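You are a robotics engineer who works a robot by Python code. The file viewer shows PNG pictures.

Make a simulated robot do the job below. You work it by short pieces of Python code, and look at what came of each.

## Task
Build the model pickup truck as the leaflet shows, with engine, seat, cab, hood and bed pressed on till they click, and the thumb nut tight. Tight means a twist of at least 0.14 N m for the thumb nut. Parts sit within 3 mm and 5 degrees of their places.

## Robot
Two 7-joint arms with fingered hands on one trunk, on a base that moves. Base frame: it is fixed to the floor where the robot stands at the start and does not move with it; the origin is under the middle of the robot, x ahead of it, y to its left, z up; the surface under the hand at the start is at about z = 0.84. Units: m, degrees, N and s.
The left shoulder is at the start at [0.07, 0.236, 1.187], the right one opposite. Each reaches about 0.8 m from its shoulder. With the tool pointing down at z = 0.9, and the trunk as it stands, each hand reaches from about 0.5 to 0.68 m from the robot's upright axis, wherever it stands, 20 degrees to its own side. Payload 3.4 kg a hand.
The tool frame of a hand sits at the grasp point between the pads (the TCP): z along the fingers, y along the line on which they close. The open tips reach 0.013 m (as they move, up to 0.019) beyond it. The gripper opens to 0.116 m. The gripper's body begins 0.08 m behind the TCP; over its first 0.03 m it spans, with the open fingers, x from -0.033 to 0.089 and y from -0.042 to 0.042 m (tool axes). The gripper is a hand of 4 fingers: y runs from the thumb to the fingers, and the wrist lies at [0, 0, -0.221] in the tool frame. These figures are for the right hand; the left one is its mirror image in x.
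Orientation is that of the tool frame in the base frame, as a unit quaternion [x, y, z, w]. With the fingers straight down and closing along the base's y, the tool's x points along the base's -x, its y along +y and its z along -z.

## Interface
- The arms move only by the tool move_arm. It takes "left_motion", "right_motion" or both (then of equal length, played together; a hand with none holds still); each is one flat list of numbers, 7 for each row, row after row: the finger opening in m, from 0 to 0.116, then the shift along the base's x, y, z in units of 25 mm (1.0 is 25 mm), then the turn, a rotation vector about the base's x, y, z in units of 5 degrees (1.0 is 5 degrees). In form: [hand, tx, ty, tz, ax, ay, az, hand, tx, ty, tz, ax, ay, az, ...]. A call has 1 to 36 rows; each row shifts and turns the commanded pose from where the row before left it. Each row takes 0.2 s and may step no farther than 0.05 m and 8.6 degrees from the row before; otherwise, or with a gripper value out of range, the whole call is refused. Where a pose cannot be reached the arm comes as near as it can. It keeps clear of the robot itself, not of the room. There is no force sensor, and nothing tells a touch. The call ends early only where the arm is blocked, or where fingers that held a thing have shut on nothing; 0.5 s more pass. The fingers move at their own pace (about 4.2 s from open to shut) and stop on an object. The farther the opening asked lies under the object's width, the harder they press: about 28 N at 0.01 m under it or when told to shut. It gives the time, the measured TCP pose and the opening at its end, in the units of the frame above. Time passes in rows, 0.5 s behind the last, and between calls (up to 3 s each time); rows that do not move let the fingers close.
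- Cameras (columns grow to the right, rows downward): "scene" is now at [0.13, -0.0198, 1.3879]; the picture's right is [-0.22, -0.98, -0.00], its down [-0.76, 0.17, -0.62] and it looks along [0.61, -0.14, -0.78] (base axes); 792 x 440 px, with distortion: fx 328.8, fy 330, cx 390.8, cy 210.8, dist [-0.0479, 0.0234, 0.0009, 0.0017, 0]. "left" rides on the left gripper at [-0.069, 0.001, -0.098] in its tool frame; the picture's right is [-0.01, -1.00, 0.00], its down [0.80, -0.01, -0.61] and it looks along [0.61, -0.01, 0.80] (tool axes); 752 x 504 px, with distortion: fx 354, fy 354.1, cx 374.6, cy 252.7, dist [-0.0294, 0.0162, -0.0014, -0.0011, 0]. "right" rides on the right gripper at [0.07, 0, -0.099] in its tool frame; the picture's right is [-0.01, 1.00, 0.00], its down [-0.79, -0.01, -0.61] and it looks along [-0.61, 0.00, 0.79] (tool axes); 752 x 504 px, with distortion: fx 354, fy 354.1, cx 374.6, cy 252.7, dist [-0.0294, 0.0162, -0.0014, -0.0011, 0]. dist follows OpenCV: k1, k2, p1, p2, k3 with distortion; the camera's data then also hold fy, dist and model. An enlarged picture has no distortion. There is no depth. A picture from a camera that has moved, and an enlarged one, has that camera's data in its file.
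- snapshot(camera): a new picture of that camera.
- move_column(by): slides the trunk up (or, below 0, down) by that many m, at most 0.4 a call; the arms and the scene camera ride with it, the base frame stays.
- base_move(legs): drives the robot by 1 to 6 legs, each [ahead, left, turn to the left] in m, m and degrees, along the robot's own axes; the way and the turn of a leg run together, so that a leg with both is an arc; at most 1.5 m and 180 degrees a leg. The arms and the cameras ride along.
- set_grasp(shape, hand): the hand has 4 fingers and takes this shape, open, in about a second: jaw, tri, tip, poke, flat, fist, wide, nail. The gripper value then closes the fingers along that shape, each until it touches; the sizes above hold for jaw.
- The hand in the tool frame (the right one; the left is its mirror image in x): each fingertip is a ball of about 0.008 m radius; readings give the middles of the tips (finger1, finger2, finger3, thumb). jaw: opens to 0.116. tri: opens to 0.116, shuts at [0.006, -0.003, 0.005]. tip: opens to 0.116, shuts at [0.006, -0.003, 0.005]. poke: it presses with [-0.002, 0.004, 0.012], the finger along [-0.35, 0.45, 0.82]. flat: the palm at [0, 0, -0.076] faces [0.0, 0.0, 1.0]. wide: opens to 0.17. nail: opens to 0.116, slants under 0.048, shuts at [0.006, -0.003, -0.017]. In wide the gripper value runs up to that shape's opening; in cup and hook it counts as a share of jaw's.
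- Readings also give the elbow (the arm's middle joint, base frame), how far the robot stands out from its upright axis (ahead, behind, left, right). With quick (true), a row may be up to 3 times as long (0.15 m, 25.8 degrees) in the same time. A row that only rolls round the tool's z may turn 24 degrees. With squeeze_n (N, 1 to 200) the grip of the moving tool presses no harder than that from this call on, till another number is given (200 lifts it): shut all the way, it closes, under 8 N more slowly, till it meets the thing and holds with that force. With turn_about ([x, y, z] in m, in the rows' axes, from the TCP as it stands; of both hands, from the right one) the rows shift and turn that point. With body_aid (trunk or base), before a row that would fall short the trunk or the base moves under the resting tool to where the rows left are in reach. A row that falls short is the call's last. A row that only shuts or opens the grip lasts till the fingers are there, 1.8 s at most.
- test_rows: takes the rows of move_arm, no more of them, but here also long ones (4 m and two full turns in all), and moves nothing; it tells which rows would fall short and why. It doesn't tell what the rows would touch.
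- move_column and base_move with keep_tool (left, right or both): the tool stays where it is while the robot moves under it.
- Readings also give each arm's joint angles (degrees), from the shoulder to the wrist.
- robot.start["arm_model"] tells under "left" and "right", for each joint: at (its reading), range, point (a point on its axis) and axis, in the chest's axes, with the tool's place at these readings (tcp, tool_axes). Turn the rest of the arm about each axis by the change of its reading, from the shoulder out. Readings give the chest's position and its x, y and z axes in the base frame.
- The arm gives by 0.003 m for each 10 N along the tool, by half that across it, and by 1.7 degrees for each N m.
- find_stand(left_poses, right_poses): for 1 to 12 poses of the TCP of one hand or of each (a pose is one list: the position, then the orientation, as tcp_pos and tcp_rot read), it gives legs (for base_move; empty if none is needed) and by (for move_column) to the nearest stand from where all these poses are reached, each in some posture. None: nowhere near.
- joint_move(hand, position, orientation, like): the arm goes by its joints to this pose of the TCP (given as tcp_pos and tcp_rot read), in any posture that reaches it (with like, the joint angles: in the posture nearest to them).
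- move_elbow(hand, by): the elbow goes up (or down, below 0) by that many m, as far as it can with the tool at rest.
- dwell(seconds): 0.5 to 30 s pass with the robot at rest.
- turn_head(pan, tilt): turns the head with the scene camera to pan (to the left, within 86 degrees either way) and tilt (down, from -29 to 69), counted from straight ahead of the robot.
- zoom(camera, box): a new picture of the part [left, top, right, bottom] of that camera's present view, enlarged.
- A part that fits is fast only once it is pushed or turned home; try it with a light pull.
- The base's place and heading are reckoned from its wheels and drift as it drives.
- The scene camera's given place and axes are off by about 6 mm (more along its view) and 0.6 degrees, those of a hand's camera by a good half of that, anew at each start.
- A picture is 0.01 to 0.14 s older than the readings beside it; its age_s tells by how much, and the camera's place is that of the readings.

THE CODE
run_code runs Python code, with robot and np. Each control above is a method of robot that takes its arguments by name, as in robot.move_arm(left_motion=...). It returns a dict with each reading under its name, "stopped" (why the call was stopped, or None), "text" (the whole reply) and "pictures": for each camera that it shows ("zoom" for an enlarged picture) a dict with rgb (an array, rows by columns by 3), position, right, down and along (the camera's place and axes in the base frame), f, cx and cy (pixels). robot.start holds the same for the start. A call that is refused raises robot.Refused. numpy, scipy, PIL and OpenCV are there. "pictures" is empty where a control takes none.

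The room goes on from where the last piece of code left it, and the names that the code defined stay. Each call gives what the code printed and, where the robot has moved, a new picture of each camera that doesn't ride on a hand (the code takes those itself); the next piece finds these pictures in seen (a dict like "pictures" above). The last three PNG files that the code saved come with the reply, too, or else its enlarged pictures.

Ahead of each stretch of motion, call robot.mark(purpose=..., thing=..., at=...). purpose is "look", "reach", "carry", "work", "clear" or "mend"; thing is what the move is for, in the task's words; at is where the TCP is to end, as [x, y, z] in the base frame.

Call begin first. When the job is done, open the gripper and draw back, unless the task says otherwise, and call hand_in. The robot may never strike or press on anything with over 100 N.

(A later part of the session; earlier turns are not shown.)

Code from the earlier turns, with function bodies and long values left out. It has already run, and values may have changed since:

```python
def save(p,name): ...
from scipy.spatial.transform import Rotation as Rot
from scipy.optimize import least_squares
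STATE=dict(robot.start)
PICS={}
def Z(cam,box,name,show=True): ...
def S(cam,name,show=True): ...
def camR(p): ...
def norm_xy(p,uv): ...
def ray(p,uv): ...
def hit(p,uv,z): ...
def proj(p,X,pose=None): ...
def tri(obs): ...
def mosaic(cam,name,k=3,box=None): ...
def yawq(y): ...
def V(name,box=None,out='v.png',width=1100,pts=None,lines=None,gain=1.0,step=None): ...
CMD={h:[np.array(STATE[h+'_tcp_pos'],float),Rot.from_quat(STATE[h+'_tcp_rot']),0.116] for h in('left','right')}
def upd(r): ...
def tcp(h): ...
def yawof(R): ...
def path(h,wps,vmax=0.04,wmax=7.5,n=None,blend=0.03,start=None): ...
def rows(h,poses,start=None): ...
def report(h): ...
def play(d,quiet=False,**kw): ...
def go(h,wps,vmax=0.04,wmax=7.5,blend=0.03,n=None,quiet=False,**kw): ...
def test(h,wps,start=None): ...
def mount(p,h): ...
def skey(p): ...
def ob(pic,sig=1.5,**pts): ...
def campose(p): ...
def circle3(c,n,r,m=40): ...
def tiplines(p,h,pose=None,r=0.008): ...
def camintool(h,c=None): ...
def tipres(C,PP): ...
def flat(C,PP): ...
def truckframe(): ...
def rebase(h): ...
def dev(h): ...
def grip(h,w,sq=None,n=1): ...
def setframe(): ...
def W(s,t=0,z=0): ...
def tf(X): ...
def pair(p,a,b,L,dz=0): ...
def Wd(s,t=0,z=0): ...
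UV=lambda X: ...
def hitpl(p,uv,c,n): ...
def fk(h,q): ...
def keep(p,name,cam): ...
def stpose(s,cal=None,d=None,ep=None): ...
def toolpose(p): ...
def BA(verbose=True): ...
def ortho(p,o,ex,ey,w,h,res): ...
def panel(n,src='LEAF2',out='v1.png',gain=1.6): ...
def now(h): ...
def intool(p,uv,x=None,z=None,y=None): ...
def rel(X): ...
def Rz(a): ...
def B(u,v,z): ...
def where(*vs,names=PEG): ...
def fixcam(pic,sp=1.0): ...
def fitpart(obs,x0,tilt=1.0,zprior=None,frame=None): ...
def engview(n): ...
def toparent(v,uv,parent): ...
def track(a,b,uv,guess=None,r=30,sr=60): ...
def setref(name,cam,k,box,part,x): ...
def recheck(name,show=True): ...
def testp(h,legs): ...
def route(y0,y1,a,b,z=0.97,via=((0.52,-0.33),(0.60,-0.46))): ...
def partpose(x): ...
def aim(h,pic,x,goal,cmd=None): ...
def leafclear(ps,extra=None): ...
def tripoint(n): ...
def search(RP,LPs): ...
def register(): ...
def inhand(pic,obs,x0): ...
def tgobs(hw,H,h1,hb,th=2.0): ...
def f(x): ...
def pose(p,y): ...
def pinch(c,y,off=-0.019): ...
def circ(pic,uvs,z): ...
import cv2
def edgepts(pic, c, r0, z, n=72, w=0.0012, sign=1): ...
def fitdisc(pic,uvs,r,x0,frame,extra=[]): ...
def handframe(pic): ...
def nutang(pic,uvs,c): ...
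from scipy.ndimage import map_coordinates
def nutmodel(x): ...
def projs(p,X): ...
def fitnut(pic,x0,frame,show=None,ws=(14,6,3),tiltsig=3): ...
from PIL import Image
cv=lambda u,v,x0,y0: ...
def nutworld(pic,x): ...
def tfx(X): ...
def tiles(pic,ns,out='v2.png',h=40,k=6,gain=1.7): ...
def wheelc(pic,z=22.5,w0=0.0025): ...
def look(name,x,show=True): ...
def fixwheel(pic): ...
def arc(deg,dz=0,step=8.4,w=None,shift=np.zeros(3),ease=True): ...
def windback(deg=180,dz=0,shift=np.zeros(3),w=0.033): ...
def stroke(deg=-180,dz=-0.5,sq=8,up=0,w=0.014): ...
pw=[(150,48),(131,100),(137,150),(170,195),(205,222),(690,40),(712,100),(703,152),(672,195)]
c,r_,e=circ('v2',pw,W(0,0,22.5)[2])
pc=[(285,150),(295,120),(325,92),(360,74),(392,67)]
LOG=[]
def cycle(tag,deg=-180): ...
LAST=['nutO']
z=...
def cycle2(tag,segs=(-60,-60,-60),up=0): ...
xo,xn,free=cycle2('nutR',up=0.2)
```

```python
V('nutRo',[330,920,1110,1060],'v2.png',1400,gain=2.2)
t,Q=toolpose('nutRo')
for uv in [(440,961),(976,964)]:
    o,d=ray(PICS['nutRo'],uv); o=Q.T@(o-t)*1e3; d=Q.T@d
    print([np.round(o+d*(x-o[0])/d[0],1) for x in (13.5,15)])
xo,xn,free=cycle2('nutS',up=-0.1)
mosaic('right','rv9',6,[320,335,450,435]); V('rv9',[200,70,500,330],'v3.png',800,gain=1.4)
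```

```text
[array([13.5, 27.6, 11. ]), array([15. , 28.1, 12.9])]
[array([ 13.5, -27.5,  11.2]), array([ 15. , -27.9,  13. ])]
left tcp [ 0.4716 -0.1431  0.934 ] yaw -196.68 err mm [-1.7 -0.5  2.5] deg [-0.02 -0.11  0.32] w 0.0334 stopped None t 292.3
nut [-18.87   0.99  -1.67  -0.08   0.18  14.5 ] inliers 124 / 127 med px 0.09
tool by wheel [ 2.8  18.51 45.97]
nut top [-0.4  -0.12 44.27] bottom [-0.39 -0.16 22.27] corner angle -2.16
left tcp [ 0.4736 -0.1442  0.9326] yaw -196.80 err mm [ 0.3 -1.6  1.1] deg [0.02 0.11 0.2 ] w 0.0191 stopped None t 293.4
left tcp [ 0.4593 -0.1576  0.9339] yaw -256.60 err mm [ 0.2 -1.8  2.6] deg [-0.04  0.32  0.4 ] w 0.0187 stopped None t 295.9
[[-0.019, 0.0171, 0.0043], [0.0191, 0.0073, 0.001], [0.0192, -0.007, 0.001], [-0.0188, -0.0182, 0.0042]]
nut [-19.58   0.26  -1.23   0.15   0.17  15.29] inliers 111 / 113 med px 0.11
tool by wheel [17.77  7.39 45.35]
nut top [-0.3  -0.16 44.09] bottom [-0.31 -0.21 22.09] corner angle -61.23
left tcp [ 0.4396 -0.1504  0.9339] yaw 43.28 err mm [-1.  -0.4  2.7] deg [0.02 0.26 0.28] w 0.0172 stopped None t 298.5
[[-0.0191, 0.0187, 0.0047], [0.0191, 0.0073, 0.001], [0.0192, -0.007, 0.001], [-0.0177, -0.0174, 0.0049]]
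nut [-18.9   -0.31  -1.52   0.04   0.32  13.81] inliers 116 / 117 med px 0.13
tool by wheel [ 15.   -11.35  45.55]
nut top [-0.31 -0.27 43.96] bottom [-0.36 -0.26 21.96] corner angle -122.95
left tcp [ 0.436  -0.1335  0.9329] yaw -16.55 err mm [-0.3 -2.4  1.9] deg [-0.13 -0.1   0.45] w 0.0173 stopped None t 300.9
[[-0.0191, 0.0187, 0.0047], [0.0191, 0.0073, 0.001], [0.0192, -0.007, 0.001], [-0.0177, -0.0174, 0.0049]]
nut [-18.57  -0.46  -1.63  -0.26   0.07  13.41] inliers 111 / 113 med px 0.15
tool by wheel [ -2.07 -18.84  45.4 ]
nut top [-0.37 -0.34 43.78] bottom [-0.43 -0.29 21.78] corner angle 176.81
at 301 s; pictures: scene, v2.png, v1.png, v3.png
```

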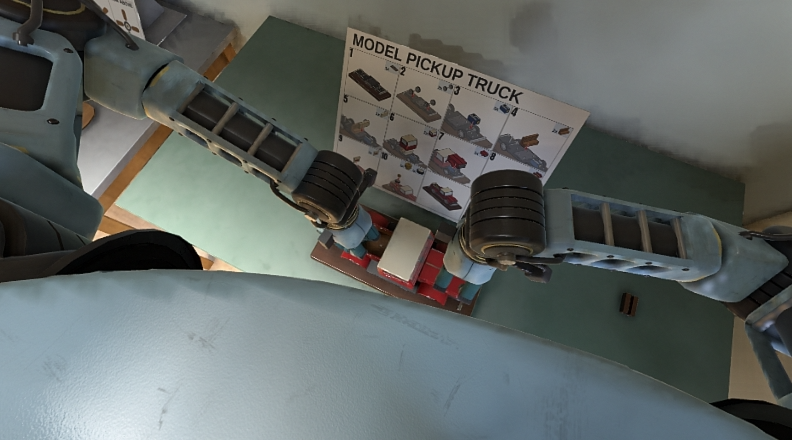

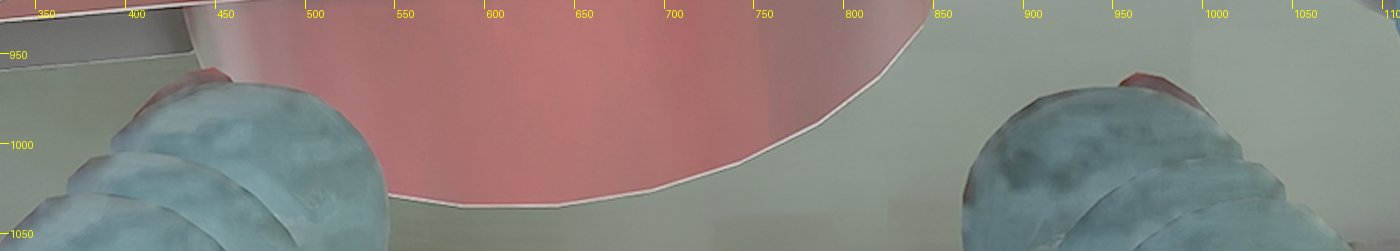

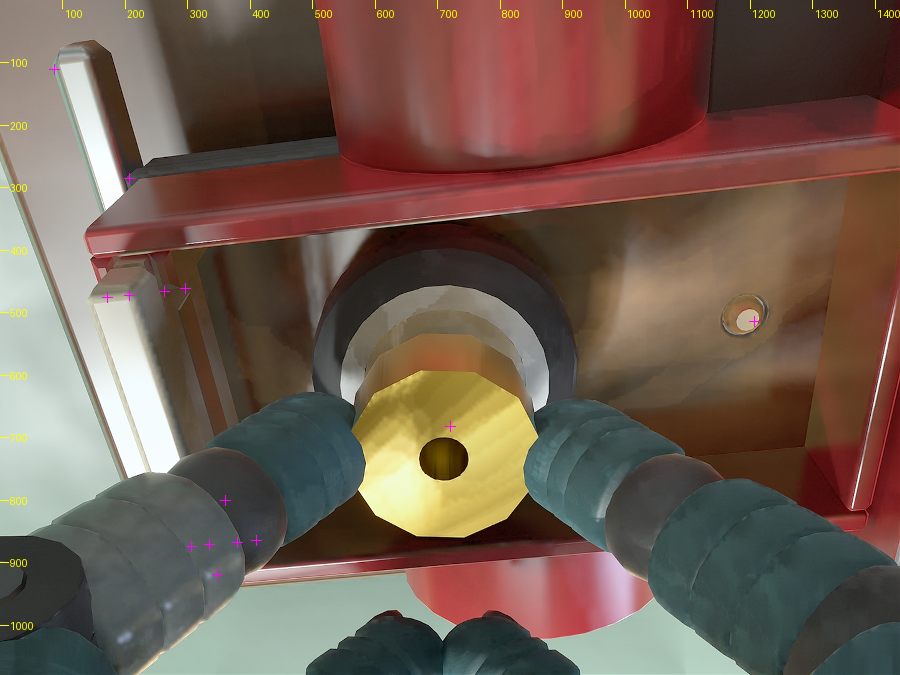

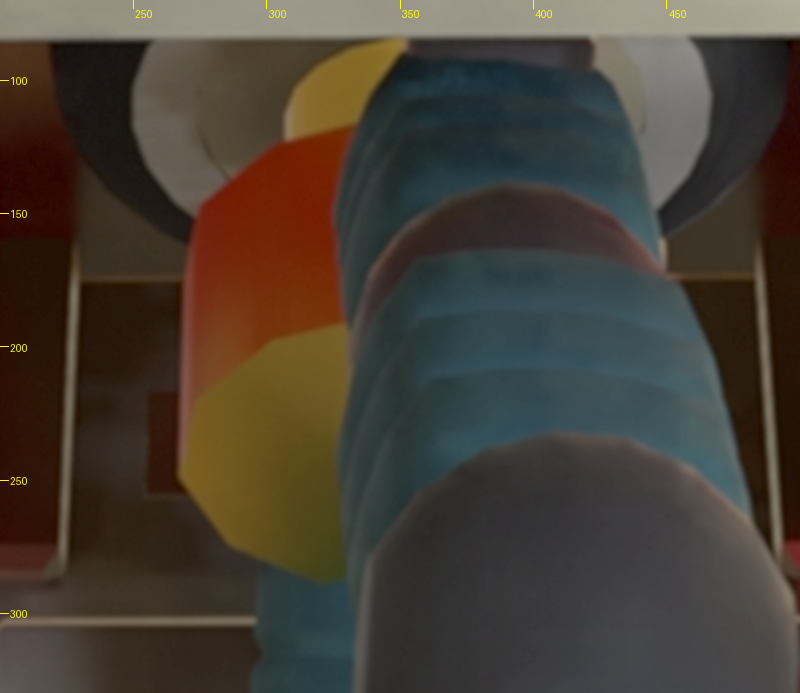

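```python
def cycle2(tag,segs=(-60,-60,-60),up=0,back=180,sq=8):
    windback(back,up)
    xo=look(tag+'o',[-19,0.5,0,0,0,14.8],show=False); fixwheel(tag+'o'); nutworld(tag+'o',xo)
    assert abs(xo[0]+19)<1.6 and abs(xo[1])<1.6
    xn=xo
    for i,d in enumerate(segs):
        if i==0: stroke(d,dz=d/360,sq=sq)
        else: play({'left':arc(d,d/360)})
        print(STATE['left_fingertips'])
        nm_=tag+str(i); xn=look(nm_,xn)
        try: fixwheel(nm_)
        except Exception as e: print('no wheel',e)
        nutworld(nm_,xn); LAST[0]=nm_
        if abs(xn[5]-xo[5])>1.5: print('LAG after',i+1); return xo,xn,False
    return xo,xn,True
xo,xn,free=cycle2('nutT',segs=(-45,-45,-45,-44),up=-2.0,back=178.5)
mosaic('right','rv10',6,[320,335,450,435]); V('rv10',[200,70,500,330],'v3.png',800,gain=1.4)
```

```text
left tcp [ 0.4719 -0.144   0.9319] yaw -198.17 err mm [-1.3 -0.9  2.9] deg [-0.08  0.24  0.33] w 0.0329 stopped None t 305.1
nut [-19.89   0.78  -0.09  -0.02  -0.08  15.03] inliers 124 / 128 med px 0.12
tool by wheel [ 3.2  19.44 43.82]
nut top [-0.39 -0.14 43.78] bottom [-0.37 -0.17 21.78] corner angle -3.07
left tcp [ 0.4719 -0.1437  0.9314] yaw -198.17 err mm [-1.3 -0.6  2.4] deg [-0.08  0.24  0.33] w 0.0192 stopped None t 306.6
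left tcp [ 0.4623 -0.1558  0.9309] yaw -243.34 err mm [-1.1 -1.6  2. ] deg [-0.19  0.12  0.16] w 0.0189 stopped None t 308.6
[[-0.0192, 0.017, 0.0048], [0.0188, 0.0071, 0.001], [0.0187, -0.008, 0.0006], [-0.0194, -0.0179, 0.004]]
nut [-19.72   0.38   0.29   0.04   0.26  15.33] inliers 113 / 117 med px 0.11
tool by wheel [15.69 11.26 43.58]
nut top [-0.37 -0.2  43.78] bottom [-0.35 -0.23 21.78] corner angle -47.99
left tcp [ 0.4473 -0.1555  0.9311] yaw 72.18 err mm [-1.3 -0.3  2.4] deg [-0.16  0.03  0.68] w 0.0176 stopped None t 310.4
[[-0.0187, 0.0181, 0.0055], [0.0188, 0.0071, 0.001], [0.0187, -0.008, 0.0006], [-0.0184, -0.0177, 0.0053]]
nut [-19.63  -0.3    0.18  -0.15   0.33  14.19] inliers 122 / 124 med px 0.12
tool by wheel [19.21 -2.61 43.43]
nut top [-0.27 -0.22 43.53] bottom [-0.32 -0.26 21.53] corner angle -93.64
left tcp [ 0.4359 -0.1457  0.9304] yaw 26.82 err mm [-1.5 -0.3  1.8] deg [-0.06 -0.25  0.32] w 0.0177 stopped None t 312.4
[[-0.0187, 0.0181, 0.0055], [0.0188, 0.0071, 0.001], [0.0187, -0.008, 0.0006], [-0.0184, -0.0177, 0.0053]]
nut [-19.21  -0.45   0.32  -0.4   -0.02  13.61] inliers 100 / 106 med px 0.13
tool by wheel [ 11.56 -15.36  43.11]
nut top [-0.34 -0.28 43.47] bottom [-0.41 -0.27 21.47] corner angle -139.4
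left tcp [ 0.434  -0.1306  0.9303] yaw -17.02 err mm [-2.3  0.3  1.8] deg [-0.21  0.15  0.48] w 0.0176 stopped None t 314.4
[[-0.0187, 0.0181, 0.0055], [0.0188, 0.0071, 0.001], [0.0187, -0.008, 0.0006], [-0.02, -0.0182, 0.0055]]
nut [-19.98  -0.4    0.25  -0.25   0.16  24.93] inliers 113 / 114 med px 0.08
tool by wheel [ -2.41 -19.98  43.49]
nut top [-0.35 -0.11 43.72] bottom [-0.37 -0.06 21.72] corner angle -172.06
LAG after 4
at 314 s; pictures: scene, v1.png, v3.png
```

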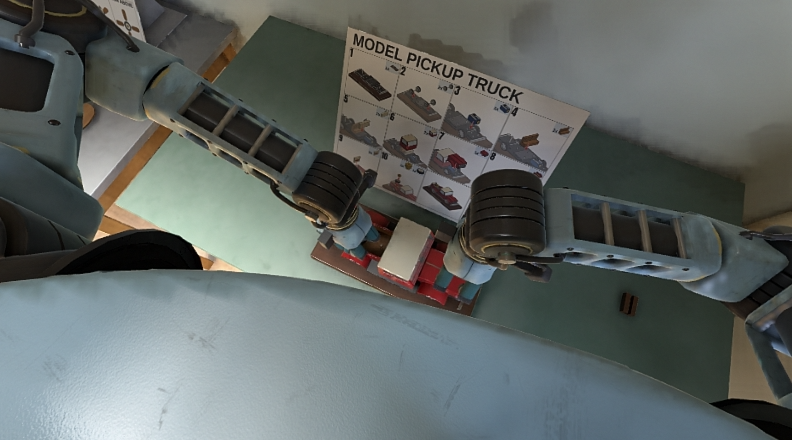

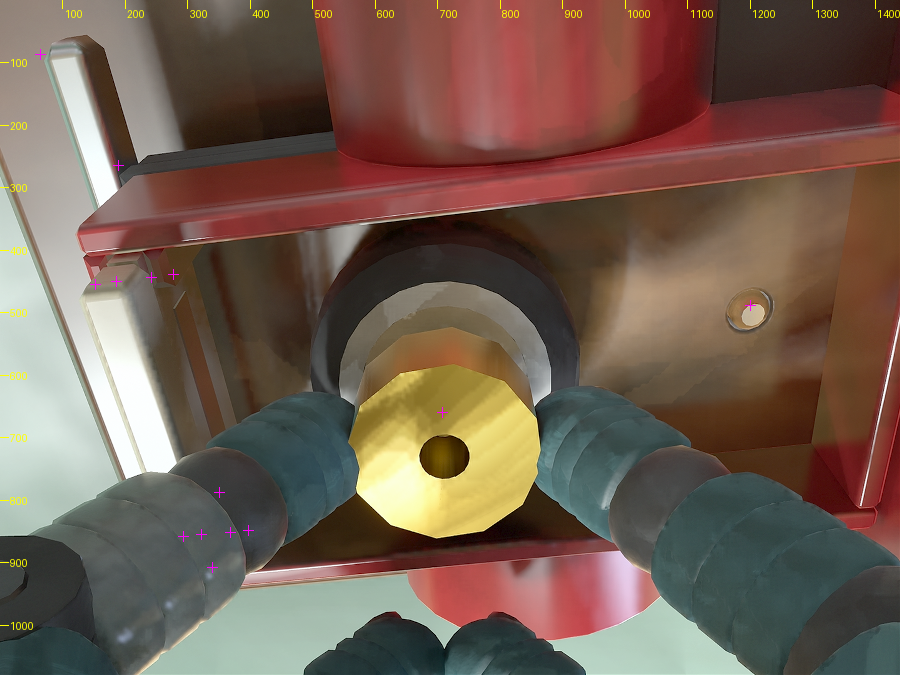

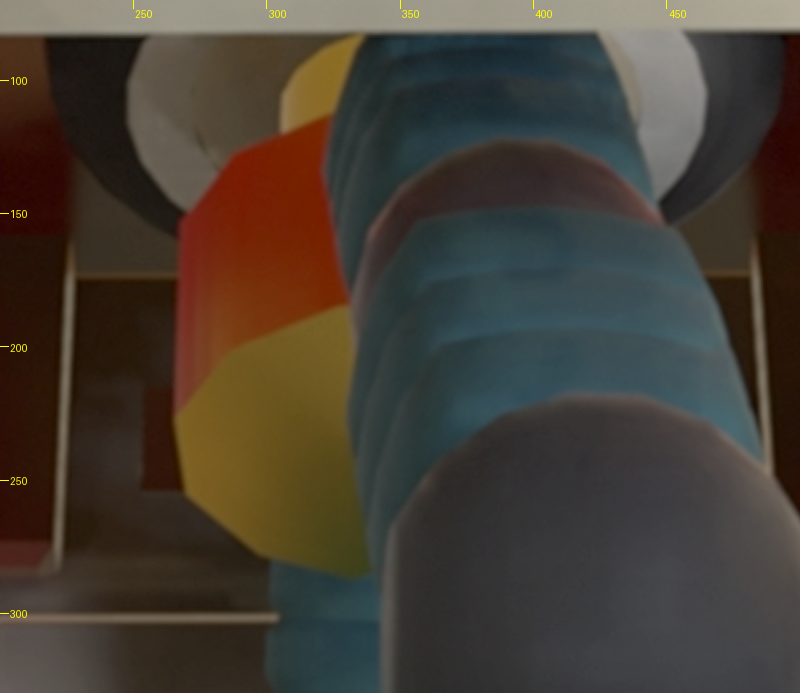

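```python
def wallyaw(pic,tt=25.9,z=27.3,ss=np.linspace(-28,55,60)):
    p=PICS[pic]; im=cv2.GaussianBlur(p['rgb'].astype(np.float32),(0,0),1.0); Y=im[...,0]-im[...,1]; out=[]
    for s in ss:
        ts=np.linspace(tt-1.5,tt+1.5,121); U=projs(p,np.array([W(s,a,z) for a in ts[[0,-1]]])); U=U[0]+np.linspace(0,1,121)[:,None]*(U[1]-U[0])
        g=np.sign(tt)*np.gradient(map_coordinates(Y,[U[:,1],U[:,0]],order=1)); i=g.argmax(); m=(abs(np.arange(121)-i)<12)&(g>0.5*g[i]); out.append((ts[m]*g[m]).sum()/g[m].sum())
    out=np.array(out); ok=np.isfinite(out); r=least_squares(lambda x:(out[ok]-x[0]-x[1]*ss[ok])/0.03,[np.median(out[ok]),0],loss='soft_l1')
    t,Q=toolpose(pic); y=yawof(Rot.from_matrix(Q)); d=np.degrees(r.x[1]); print(pic,'reported',round(y,2),'wall slope',round(d,3),'true yaw',round(y-d,2),'t0',round(r.x[0],2),'med',np.median(abs(r.fun)).round(1)*0.03); return y-d
for n,c in (('nutK',-16),('nutM',-17),('nutO',-17),('nutP',-17),('nutQ',-17),('nutR2',-17),('nutS2',-17),('nutT3',-17.5)): print('   lag',round(wallyaw(n)-c,2))
for n,c in (('nutJ',164),('nutL',163),('nutN',163),('nutPo',163),('nutQo',163),('nutRo',163),('nutSo',163),('nutTo',161.5)): print('   lag',round(wallyaw(n,-25.9)+360-c,2))
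a=Image.fromarray(np.clip(PICS['nutS2']['rgb'][400:1000,300:1150]*1.6,0,255).astype(np.uint8)); b=Image.fromarray(np.clip(PICS['nutT3']['rgb'][400:1000,300:1150]*1.6,0,255).astype(np.uint8))
o=Image.new('RGB',(850,1200)); o.paste(a,(0,0)); o.paste(b,(0,600)); o.save('v1.png')
```

```text
nutK reported -15.75 wall slope -0.372 true yaw -15.38 t0 25.84 med 0.11699999999999999
   lag 0.62
nutM reported -16.74 wall slope -0.423 true yaw -16.32 t0 25.89 med 0.09
   lag 0.68
nutO reported -16.74 wall slope -0.279 true yaw -16.46 t0 25.73 med 0.06
   lag 0.54
nutP reported -16.81 wall slope -0.292 true yaw -16.52 t0 25.74 med 0.13799999999999998
   lag 0.48
nutQ reported -16.76 wall slope -0.47 true yaw -16.29 t0 25.89 med 0.08399999999999999
   lag 0.71
nutR2 reported -16.53 wall slope -0.33 true yaw -16.2 t0 25.8 med 0.11399999999999999
   lag 0.8
nutS2 reported -16.6 wall slope -0.355 true yaw -16.25 t0 25.8 med 0.12
   lag 0.75
nutT3 reported -16.99 wall slope -0.326 true yaw -16.66 t0 25.79 med 0.12
   lag 0.84
nutJ reported -195.96 wall slope 0.122 true yaw -196.08 t0 -26.5 med 0.041999999999999996
   lag -0.08
nutL reported -196.7 wall slope 0.06 true yaw -196.76 t0 -26.49 med 0.045
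   lag 0.24
nutN reported -196.7 wall slope -0.037 true yaw -196.66 t0 -26.5 med 0.041999999999999996
   lag 0.34
nutPo reported -196.67 wall slope 0.08 true yaw -196.75 t0 -26.47 med 0.06
   lag 0.25
nutQo reported -196.67 wall slope -0.009 true yaw -196.66 t0 -26.5 med 0.036
   lag 0.34
nutRo reported -196.77 wall slope -0.058 true yaw -196.71 t0 -26.51 med 0.039
   lag 0.29
nutSo reported -196.67 wall slope 0.003 true yaw -196.67 t0 -26.48 med 0.054
   lag 0.33
nutTo reported -198.09 wall slope -0.034 true yaw -198.06 t0 -26.51 med 0.039
   lag 0.44
at 314 s; pictures: v1.png
```

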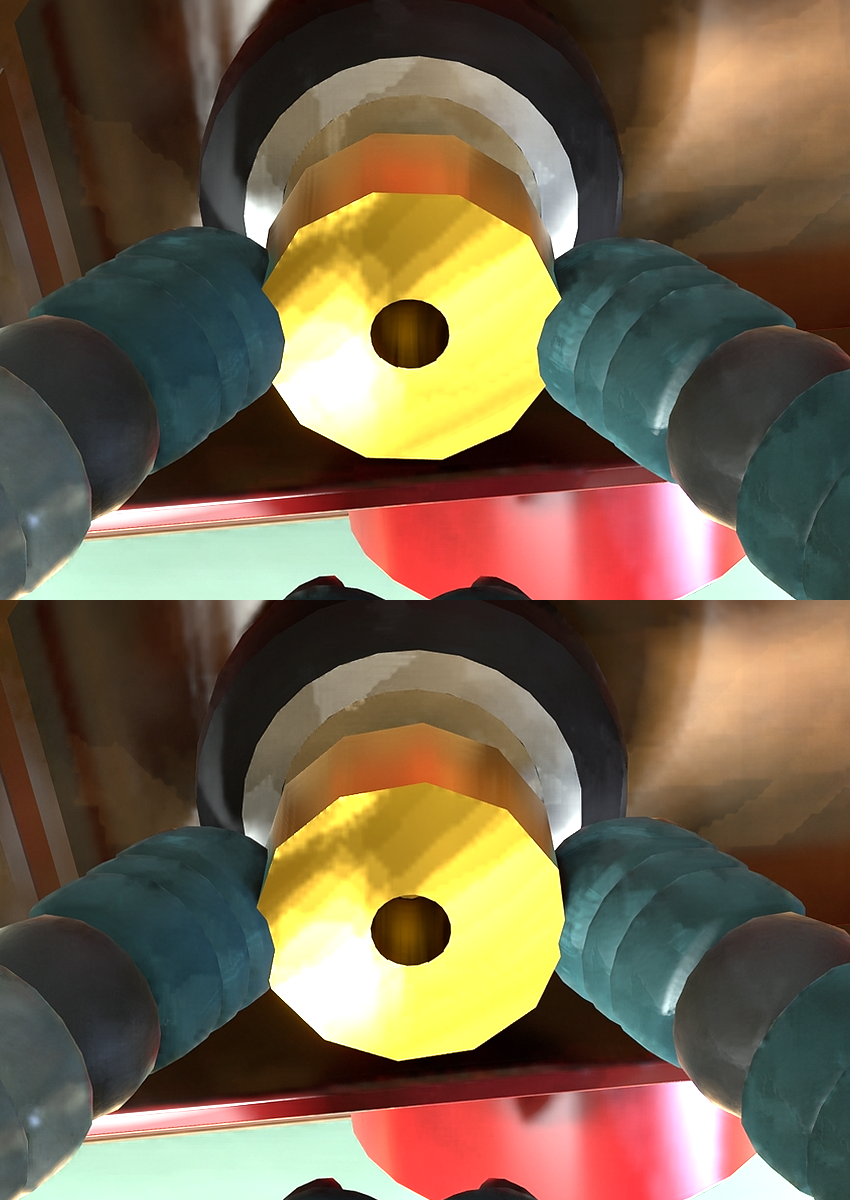

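```python
robot.mark(purpose='work',thing='thumb nut',at=list(map(float,arc(70)[-1][0])))
grip('left',0.033)
xo=look('nutU',[-19.5,-0.4,0.2,0,0,25]); fixwheel('nutU'); nutworld('nutU',xo); wallyaw('nutU')
back=xo[5]+45; print(back)
ps=arc(back,0,step=15); play({'left':ps},quick=True)
xo=look('nutV0',[-19.5,0,0.2,0,0,15]); fixwheel('nutV0'); nutworld('nutV0',xo); print(yawof(CMD['left'][1]))
```

```text
left tcp [ 0.4349 -0.1324  0.9318] yaw -17.14 err mm [-1.4 -1.5  3.3] deg [-0.23  0.03  0.36] w 0.0332 stopped None t 315.8
[[-0.0193, 0.0251, 0.0046], [0.0192, 0.0238, 0.0034], [0.0188, -0.0244, 0.0047], [-0.0182, -0.0248, 0.0045]]
nut [-17.91  -1.21  -0.32  -0.26   0.15  25.97] inliers 102 / 107 med px 0.14
tool by wheel [ -1.43 -18.27  43.66]
nut top [-0.38 -0.35 43.36] bottom [-0.4  -0.26 21.36] corner angle -171.18
nutU reported -17.15 wall slope -0.266 true yaw -16.88 t0 25.77 med 0.105
70.96661977051171
left tcp [ 0.4425 -0.1532  0.9319] yaw 53.75 err mm [-0.7 -0.8  3.4] deg [ 0.05 -0.1   0.28] w 0.0335 stopped None t 317.8
nut [-19.48  -0.86  -0.47  -0.18   0.12  15.  ] inliers 131 / 132 med px 0.11
tool by wheel [17.57 -8.08 43.77]
nut top [-0.3  -0.27 43.3 ] bottom [-0.35 -0.26 21.3 ] corner angle -111.09
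53.466619770511784
at 318 s; pictures: scene, v1.png
```

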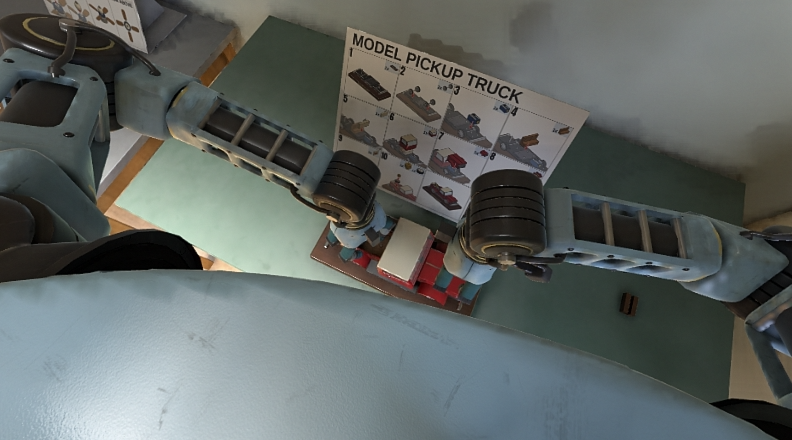

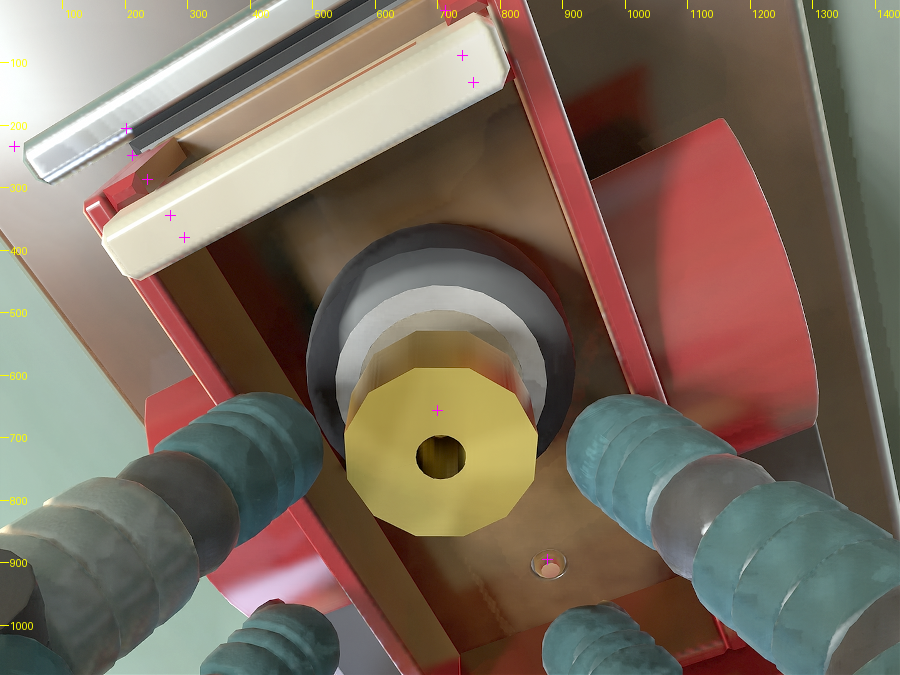

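```python
t,Q=toolpose('nutV0'); c0,R0,_=CMD['left']
g=c0+Q@np.array([-0.0003,0.0007,0.0008])
robot.mark(purpose='work',thing='thumb nut',at=list(map(float,arc(-30)[-1][0])))
play({'left':[(g,R0,0.010)]},squeeze_n=20)
def meas(tag,x):
    x=look(tag,x); fixwheel(tag); nutworld(tag,x); y=wallyaw(tag,25.9,ss=np.linspace(-30,-2,50)); y2=wallyaw(tag,-25.9,ss=np.linspace(-30,-16,30)); t,Qn=now('left'); print('cmd',round(yawof(CMD['left'][1]),2),'lag',round(y-yawof(CMD['left'][1]),2),round(y2-yawof(CMD['left'][1]),2),'rep',round(yawof(Qn)-yawof(CMD['left'][1]),2),STATE['left_fingertips']); return x
xn=meas('nutW0',xo)
play({'left':arc(-12,0,step=4)})
xn=meas('nutW1',xn+[0,0,0,0,0,4])
```

```text
left tcp [ 0.4422 -0.153   0.9317] yaw 53.64 err mm [-0.6 -1.3  4. ] deg [ 0.   -0.26  0.18] w 0.0197 stopped None t 318.6
nut [-19.44  -0.38  -0.06  -0.12   0.14  15.09] inliers 132 / 132 med px 0.1
tool by wheel [17.3  -8.57 43.35]
nut top [-0.29 -0.27 43.3 ] bottom [-0.35 -0.25 21.3 ] corner angle -111.21
nutW0 reported 53.7 wall slope 0.308 true yaw 53.4 t0 26.15 med 0.03
nutW0 reported 53.7 wall slope -0.02 true yaw 53.72 t0 -26.78 med 0.012
cmd 53.47 lag -0.07 0.26 rep 0.24 [[-0.0186, 0.0215, 0.0039], [0.0189, 0.0157, 0.0035], [0.0185, -0.0153, 0.0041], [-0.0186, -0.0186, 0.0051]]
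left tcp [ 0.4388 -0.1512  0.9307] yaw 42.20 err mm [-1.  -2.3  3. ] deg [-0.04  0.11  0.73] w 0.0174 stopped None t 320.1
nut [-19.39  -1.16   0.54   0.05   0.39  25.18] inliers 110 / 112 med px 0.09
tool by wheel [ 15.75 -11.28  42.81]
nut top [-0.29 -0.32 43.32] bottom [-0.37 -0.24 21.32] corner angle -112.53
nutW1 reported 42.3 wall slope 0.827 true yaw 41.47 t0 26.13 med 0.054
nutW1 reported 42.3 wall slope 0.094 true yaw 42.2 t0 -26.79 med 0.012
cmd 41.47 lag 0.0 0.74 rep 0.83 [[-0.0185, 0.0185, 0.004], [0.0183, 0.0061, 0.0014], [0.0186, -0.0048, -0.0006], [-0.0193, -0.0156, 0.0034]]
at 320 s; pictures: scene, v1.png
```

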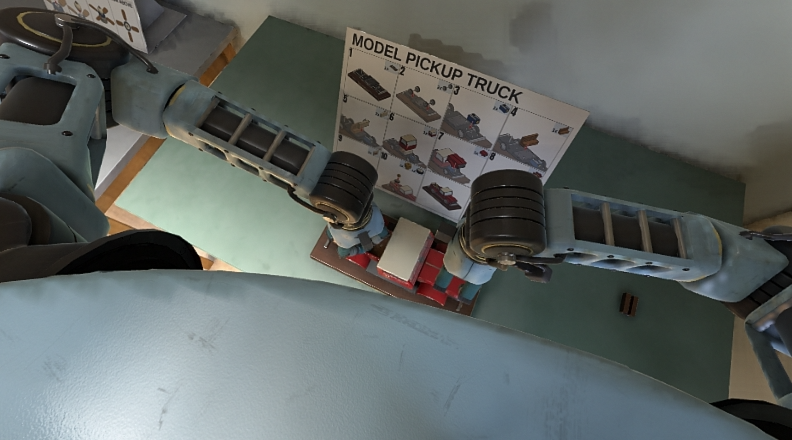

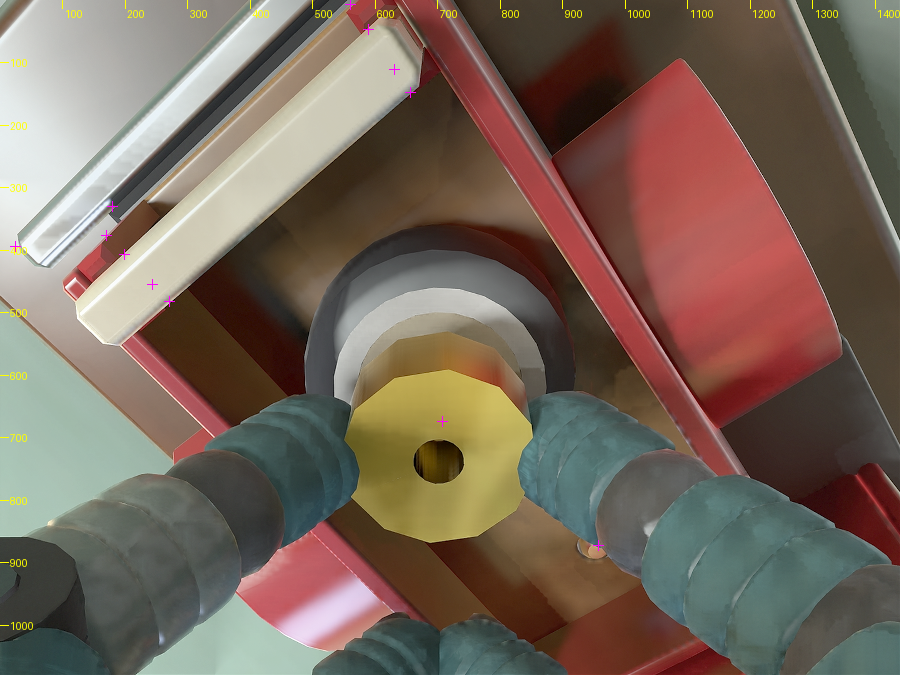

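```python
mosaic('left','nutW1b',4,[200,20,560,290])
robot.mark(purpose='clear',thing='thumb nut',at=list(map(float,W(-150,10,130))))
grip('left',0.034)
xo=meas('nutW2',xn)
def relpose(a,b):
    # change of the camera's pose between two pictures, from tracked corners on known planes
    pa,pb=PICS[a],PICS[b]; ga=cv2.cvtColor(pa['rgb'].astype(np.uint8),cv2.COLOR_RGB2GRAY); gb=cv2.cvtColor(pb['rgb'].astype(np.uint8),cv2.COLOR_RGB2GRAY)
    m=np.zeros_like(ga); m[:600]=255; m[330:,460:960]=0; m[600:720,1100:]=255; m[880:950,880:1020]=255
    u=cv2.goodFeaturesToTrack(ga,80,0.01,25,mask=m,blockSize=11); v,st,er=cv2.calcOpticalFlowPyrLK(ga,gb,u,None,winSize=(41,41),maxLevel=3); u=u[st[:,0]==1,0]; v=v[st[:,0]==1,0]
    return u,v
u,v=relpose('nutW1','nutW2'); A,inl=cv2.estimateAffinePartial2D(u,v,ransacReprojThreshold=2.5); print(len(u),inl.sum(),np.degrees(np.arctan2(A[1,0],A[0,0])))
V('nutW1',None,'v2.png',900,gain=1.5,pts=list(u))
```

```text
left tcp [ 0.4399 -0.1498  0.9299] yaw 41.84 err mm [ 0.1 -0.9  2.2] deg [-0.04  0.11  0.37] w 0.0349 stopped None t 321.1
[[-0.0193, 0.0262, 0.0041], [0.0192, 0.021, 0.0043], [0.0188, -0.0225, 0.0039], [-0.0189, -0.0253, 0.0042]]
nut [-19.32  -0.27   0.79   0.02   0.42  25.47] inliers 122 / 125 med px 0.11
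tool by wheel [ 15.07 -12.01  42.59]
nut top [-0.3  -0.29 43.32] bottom [-0.38 -0.25 21.32] corner angle -112.6
nutW2 reported 41.94 wall slope 0.685 true yaw 41.25 t0 26.09 med 0.06
nutW2 reported 41.94 wall slope 1.877 true yaw 40.06 t0 -25.91 med 0.12299999999999998
cmd 41.47 lag -0.21 -1.41 rep 0.47 [[-0.0193, 0.0262, 0.0041], [0.0192, 0.021, 0.0043], [0.0188, -0.0225, 0.0039], [-0.0189, -0.0253, 0.0042]]
64 34 -0.24330633351510766
at 321 s; pictures: scene, v1.png, v2.png
```

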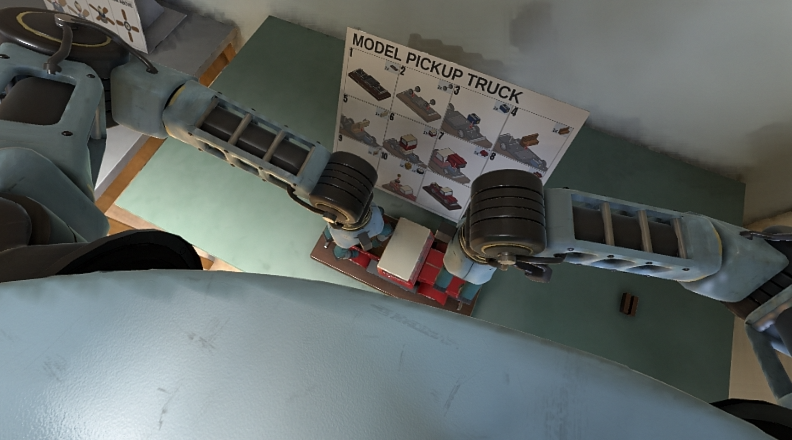

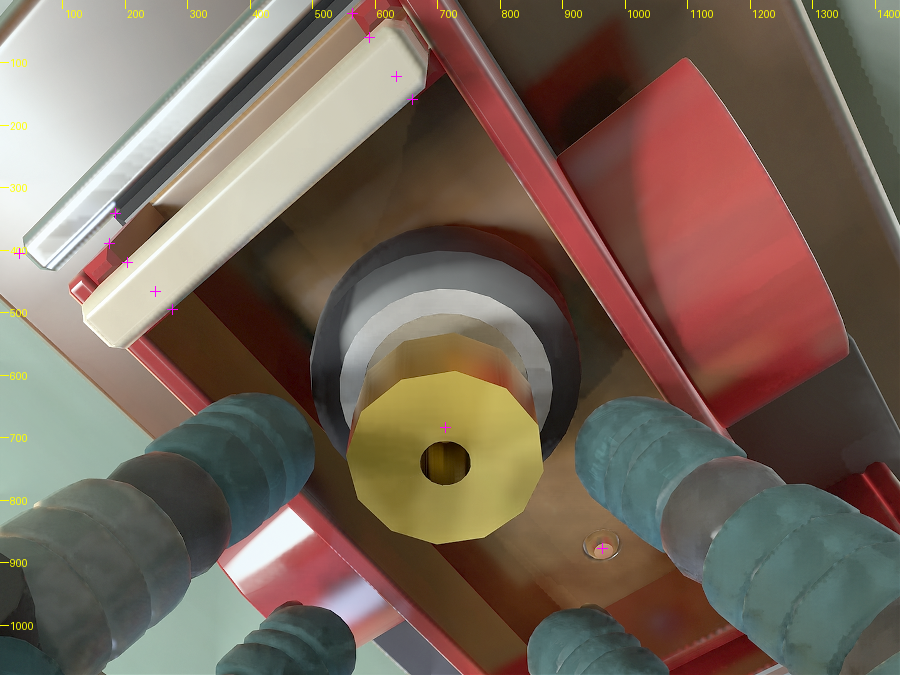

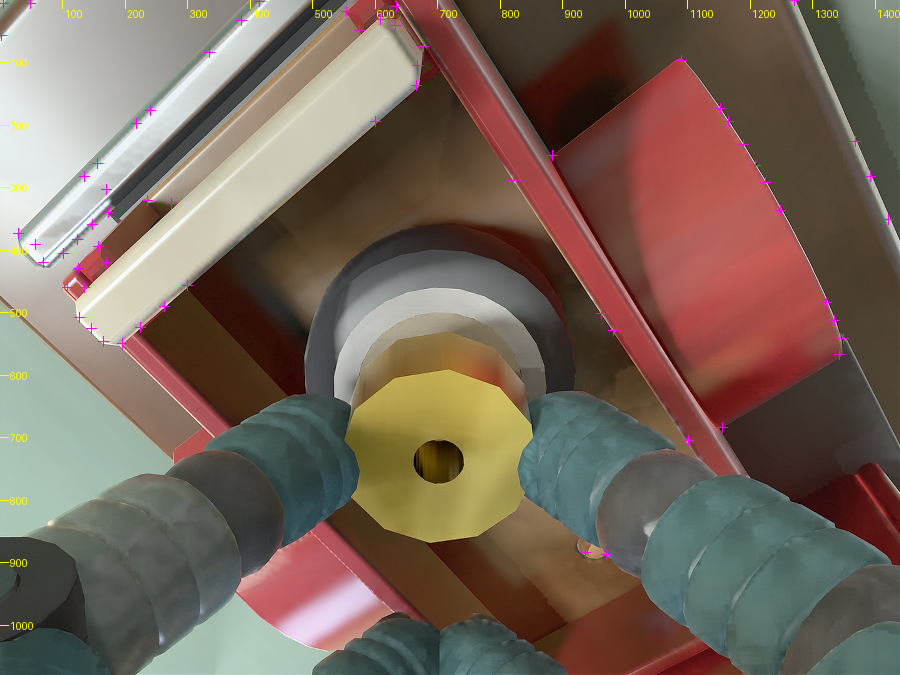

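```python
robot.mark(purpose='work',thing='thumb nut',at=list(map(float,CMD['left'][0])))
ps=arc(40.5,0,step=15); play({'left':ps},quick=True)
xo=meas('nutX0',[-19.4,0,0.7,0,0,15])
c0,R0,_=CMD['left']
play({'left':[(c0,R0,0.0)]*3},squeeze_n=28)
xn=meas('nutX1',xo)
play({'left':arc(-16,0,step=5)})
xn=meas('nutX2',xn+[0,0,0,0,0,8])
```

```text
left tcp [ 0.4512 -0.1562  0.9306] yaw 82.46 err mm [-0.4 -0.8  2.9] deg [0.1  0.24 0.49] w 0.0355 stopped None t 322.5
nut [-18.63   0.35   1.2    0.13   0.13  14.93] inliers 125 / 127 med px 0.1
tool by wheel [18.34  0.22 42.11]
nut top [-0.28 -0.24 43.3 ] bottom [-0.32 -0.23 21.3 ] corner angle -82.52
nutX0 reported 82.55 wall slope 0.197 true yaw 82.36 t0 26.08 med 0.039
nutX0 reported 82.55 wall slope 0.086 true yaw 82.47 t0 -26.64 med 0.015
cmd 81.97 lag 0.39 0.5 rep 0.59 [[-0.0193, 0.025, 0.0049], [0.0194, 0.0241, 0.0037], [0.0189, -0.0252, 0.0037], [-0.0177, -0.0248, 0.0038]]
left tcp [ 0.4508 -0.1552  0.9297] yaw 82.46 err mm [-0.8  0.2  2. ] deg [0.11 0.4  0.49] w 0.0151 stopped None t 325.5
nut [-18.82  -0.04   1.82   0.25   0.19  14.81] inliers 112 / 115 med px 0.09
tool by wheel [18.48  0.62 41.59]
nut top [-0.33 -0.24 43.33] bottom [-0.31 -0.23 21.33] corner angle -82.6
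nutX1 reported 82.59 wall slope 0.225 true yaw 82.36 t0 26.06 med 0.036
nutX1 reported 82.59 wall slope 0.14 true yaw 82.45 t0 -26.64 med 0.018
cmd 81.97 lag 0.4 0.48 rep 0.62 [[-0.0188, 0.0159, 0.0039], [0.0191, 0.0058, 0.0039], [0.0193, -0.0036, 0.0039], [-0.0197, -0.0168, 0.003]]
left tcp [ 0.446  -0.1557  0.9282] yaw 66.49 err mm [-0.4 -1.8  0.5] deg [-0.16  0.03  0.52] w 0.015 stopped None t 327.6
nut [-19.31  -0.2    1.56  -0.07   0.31  19.93] inliers 118 / 120 med px 0.1
tool by wheel [18.54 -4.56 41.82]
nut top [-0.29 -0.24 43.32] bottom [-0.35 -0.24 21.32] corner angle -93.5
nutX2 reported 66.57 wall slope 0.388 true yaw 66.18 t0 26.2 med 0.018
nutX2 reported 66.57 wall slope 0.035 true yaw 66.53 t0 -26.75 med 0.012
cmd 65.97 lag 0.21 0.57 rep 0.6 [[-0.0185, 0.0167, 0.0043], [0.0191, 0.0058, 0.0039], [0.0193, -0.0036, 0.0039], [-0.0197, -0.0168, 0.003]]
at 328 s; pictures: scene, v1.png
```

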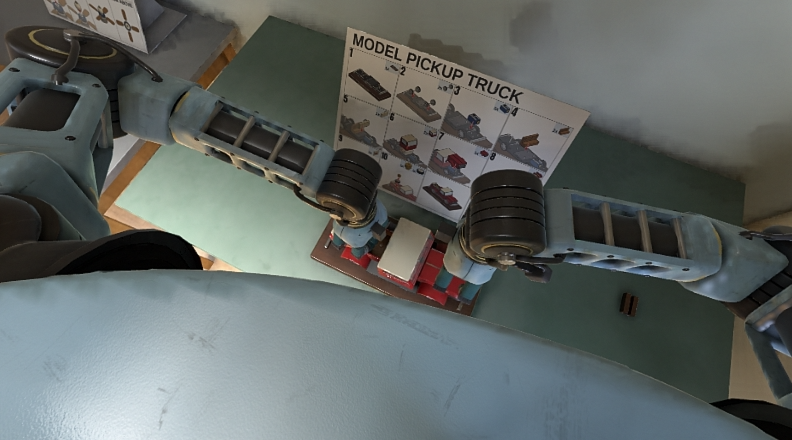

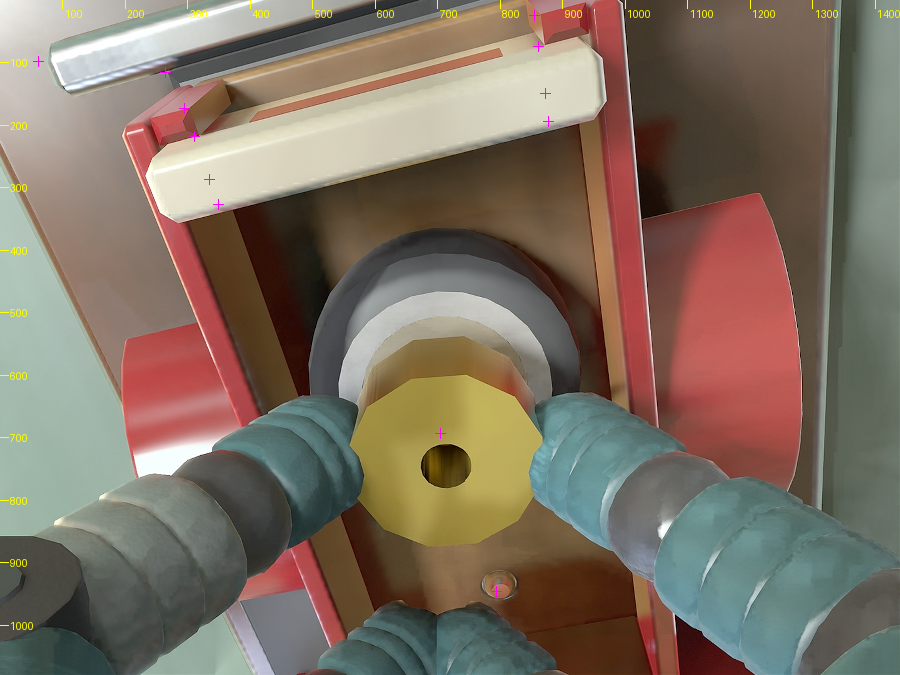

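```python
play({'left':arc(-18,0.4,step=5)})
xn=meas('nutX3',xn+[0,0,0,0,0,6])
```

```text
left tcp [ 0.4379 -0.1562  0.9296] yaw 48.52 err mm [-3.5 -5.7  1.5] deg [-0.41  0.07  0.55] w 0.0141 stopped None t 329.3
nut [-22.93  -0.8   11.49   1.74   2.89  37.84] inliers 29 / 31 med px 0.11
tool by wheel [ 20.22 -12.22  42.74]
nut top [ 0.16 -0.89 54.03] bottom [-0.26  0.21 32.07] corner angle -93.61
nutX3 reported 48.56 wall slope 0.775 true yaw 47.78 t0 26.13 med 0.066
nutX3 reported 48.56 wall slope 0.03 true yaw 48.53 t0 -26.82 med 0.012
cmd 47.97 lag -0.19 0.56 rep 0.59 [[-0.0189, 0.0167, 0.0034], [0.0191, 0.0058, 0.0039], [0.0193, -0.0036, 0.0039], [-0.0186, -0.0148, 0.0026]]
at 329 s; pictures: scene, v1.png
```

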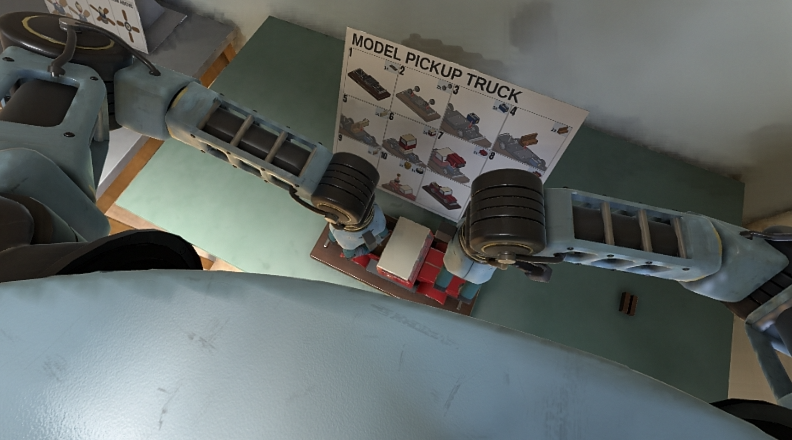

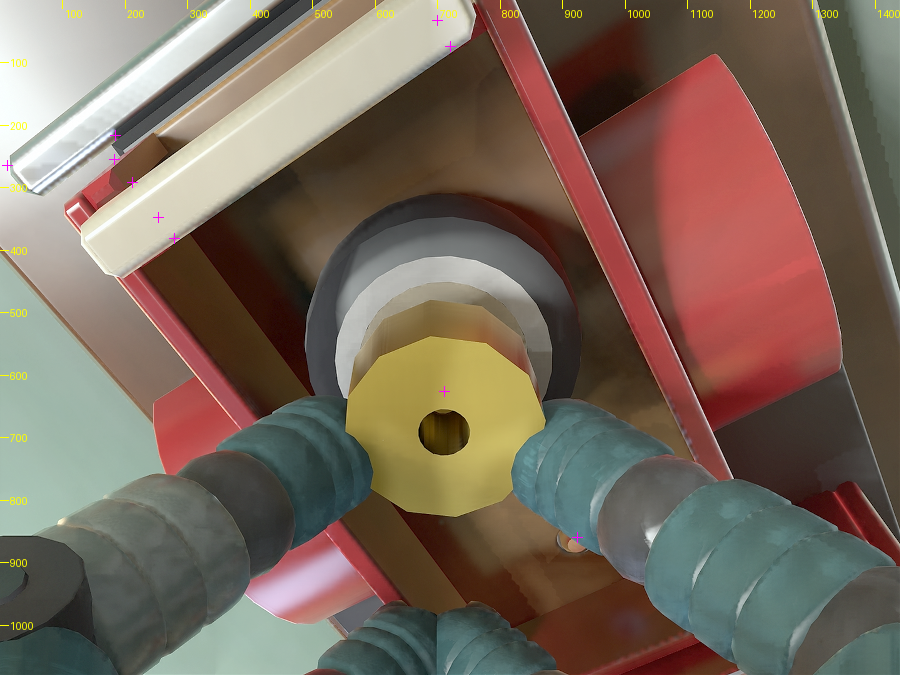

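```python
x3=fitnut('nutX3',[-23,-0.5,0.6,0,0,37],handframe('nutX3')); nutworld('nutX3',x3)
grip('left',0.033)
xo=look('nutY0',[-20,-0.3,1,0,0,37.5],show=False)
xo=meas('nutY0',xo)
u,v=relpose('nutX3','nutY0'); print(len(u))
```

```text
nut [-23.78  -0.51   0.74  -0.22   0.46  37.95] inliers 109 / 110 med px 0.1
nut top [-0.32 -0.22 43.28] bottom [-0.33 -0.26 21.28] corner angle -93.5
left tcp [ 0.4405 -0.1522  0.9319] yaw 48.26 err mm [-0.9 -1.7  3.8] deg [-0.06 -0.15  0.3 ] w 0.0335 stopped None t 331.1
[[-0.0197, 0.0248, 0.004], [0.019, 0.0243, 0.0051], [0.0182, -0.0246, 0.0041], [-0.0193, -0.0243, 0.005]]
nut [-19.76  -0.53  -0.65  -0.26   0.15  38.2 ] inliers 125 / 126 med px 0.09
nut [-19.76  -0.53  -0.66  -0.24   0.15  38.2 ] inliers 125 / 126 med px 0.09
tool by wheel [ 16.77 -10.21  43.94]
nut top [-0.32 -0.28 43.27] bottom [-0.35 -0.24 21.27] corner angle -93.43
nutY0 reported 48.37 wall slope 0.68 true yaw 47.69 t0 26.08 med 0.054
nutY0 reported 48.37 wall slope 0.074 true yaw 48.3 t0 -26.78 med 0.018
cmd 47.97 lag -0.27 0.33 rep 0.41 [[-0.0197, 0.0248, 0.004], [0.019, 0.0243, 0.0051], [0.0182, -0.0246, 0.0041], [-0.0193, -0.0243, 0.005]]
77
at 331 s; pictures: scene, v1.png
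```

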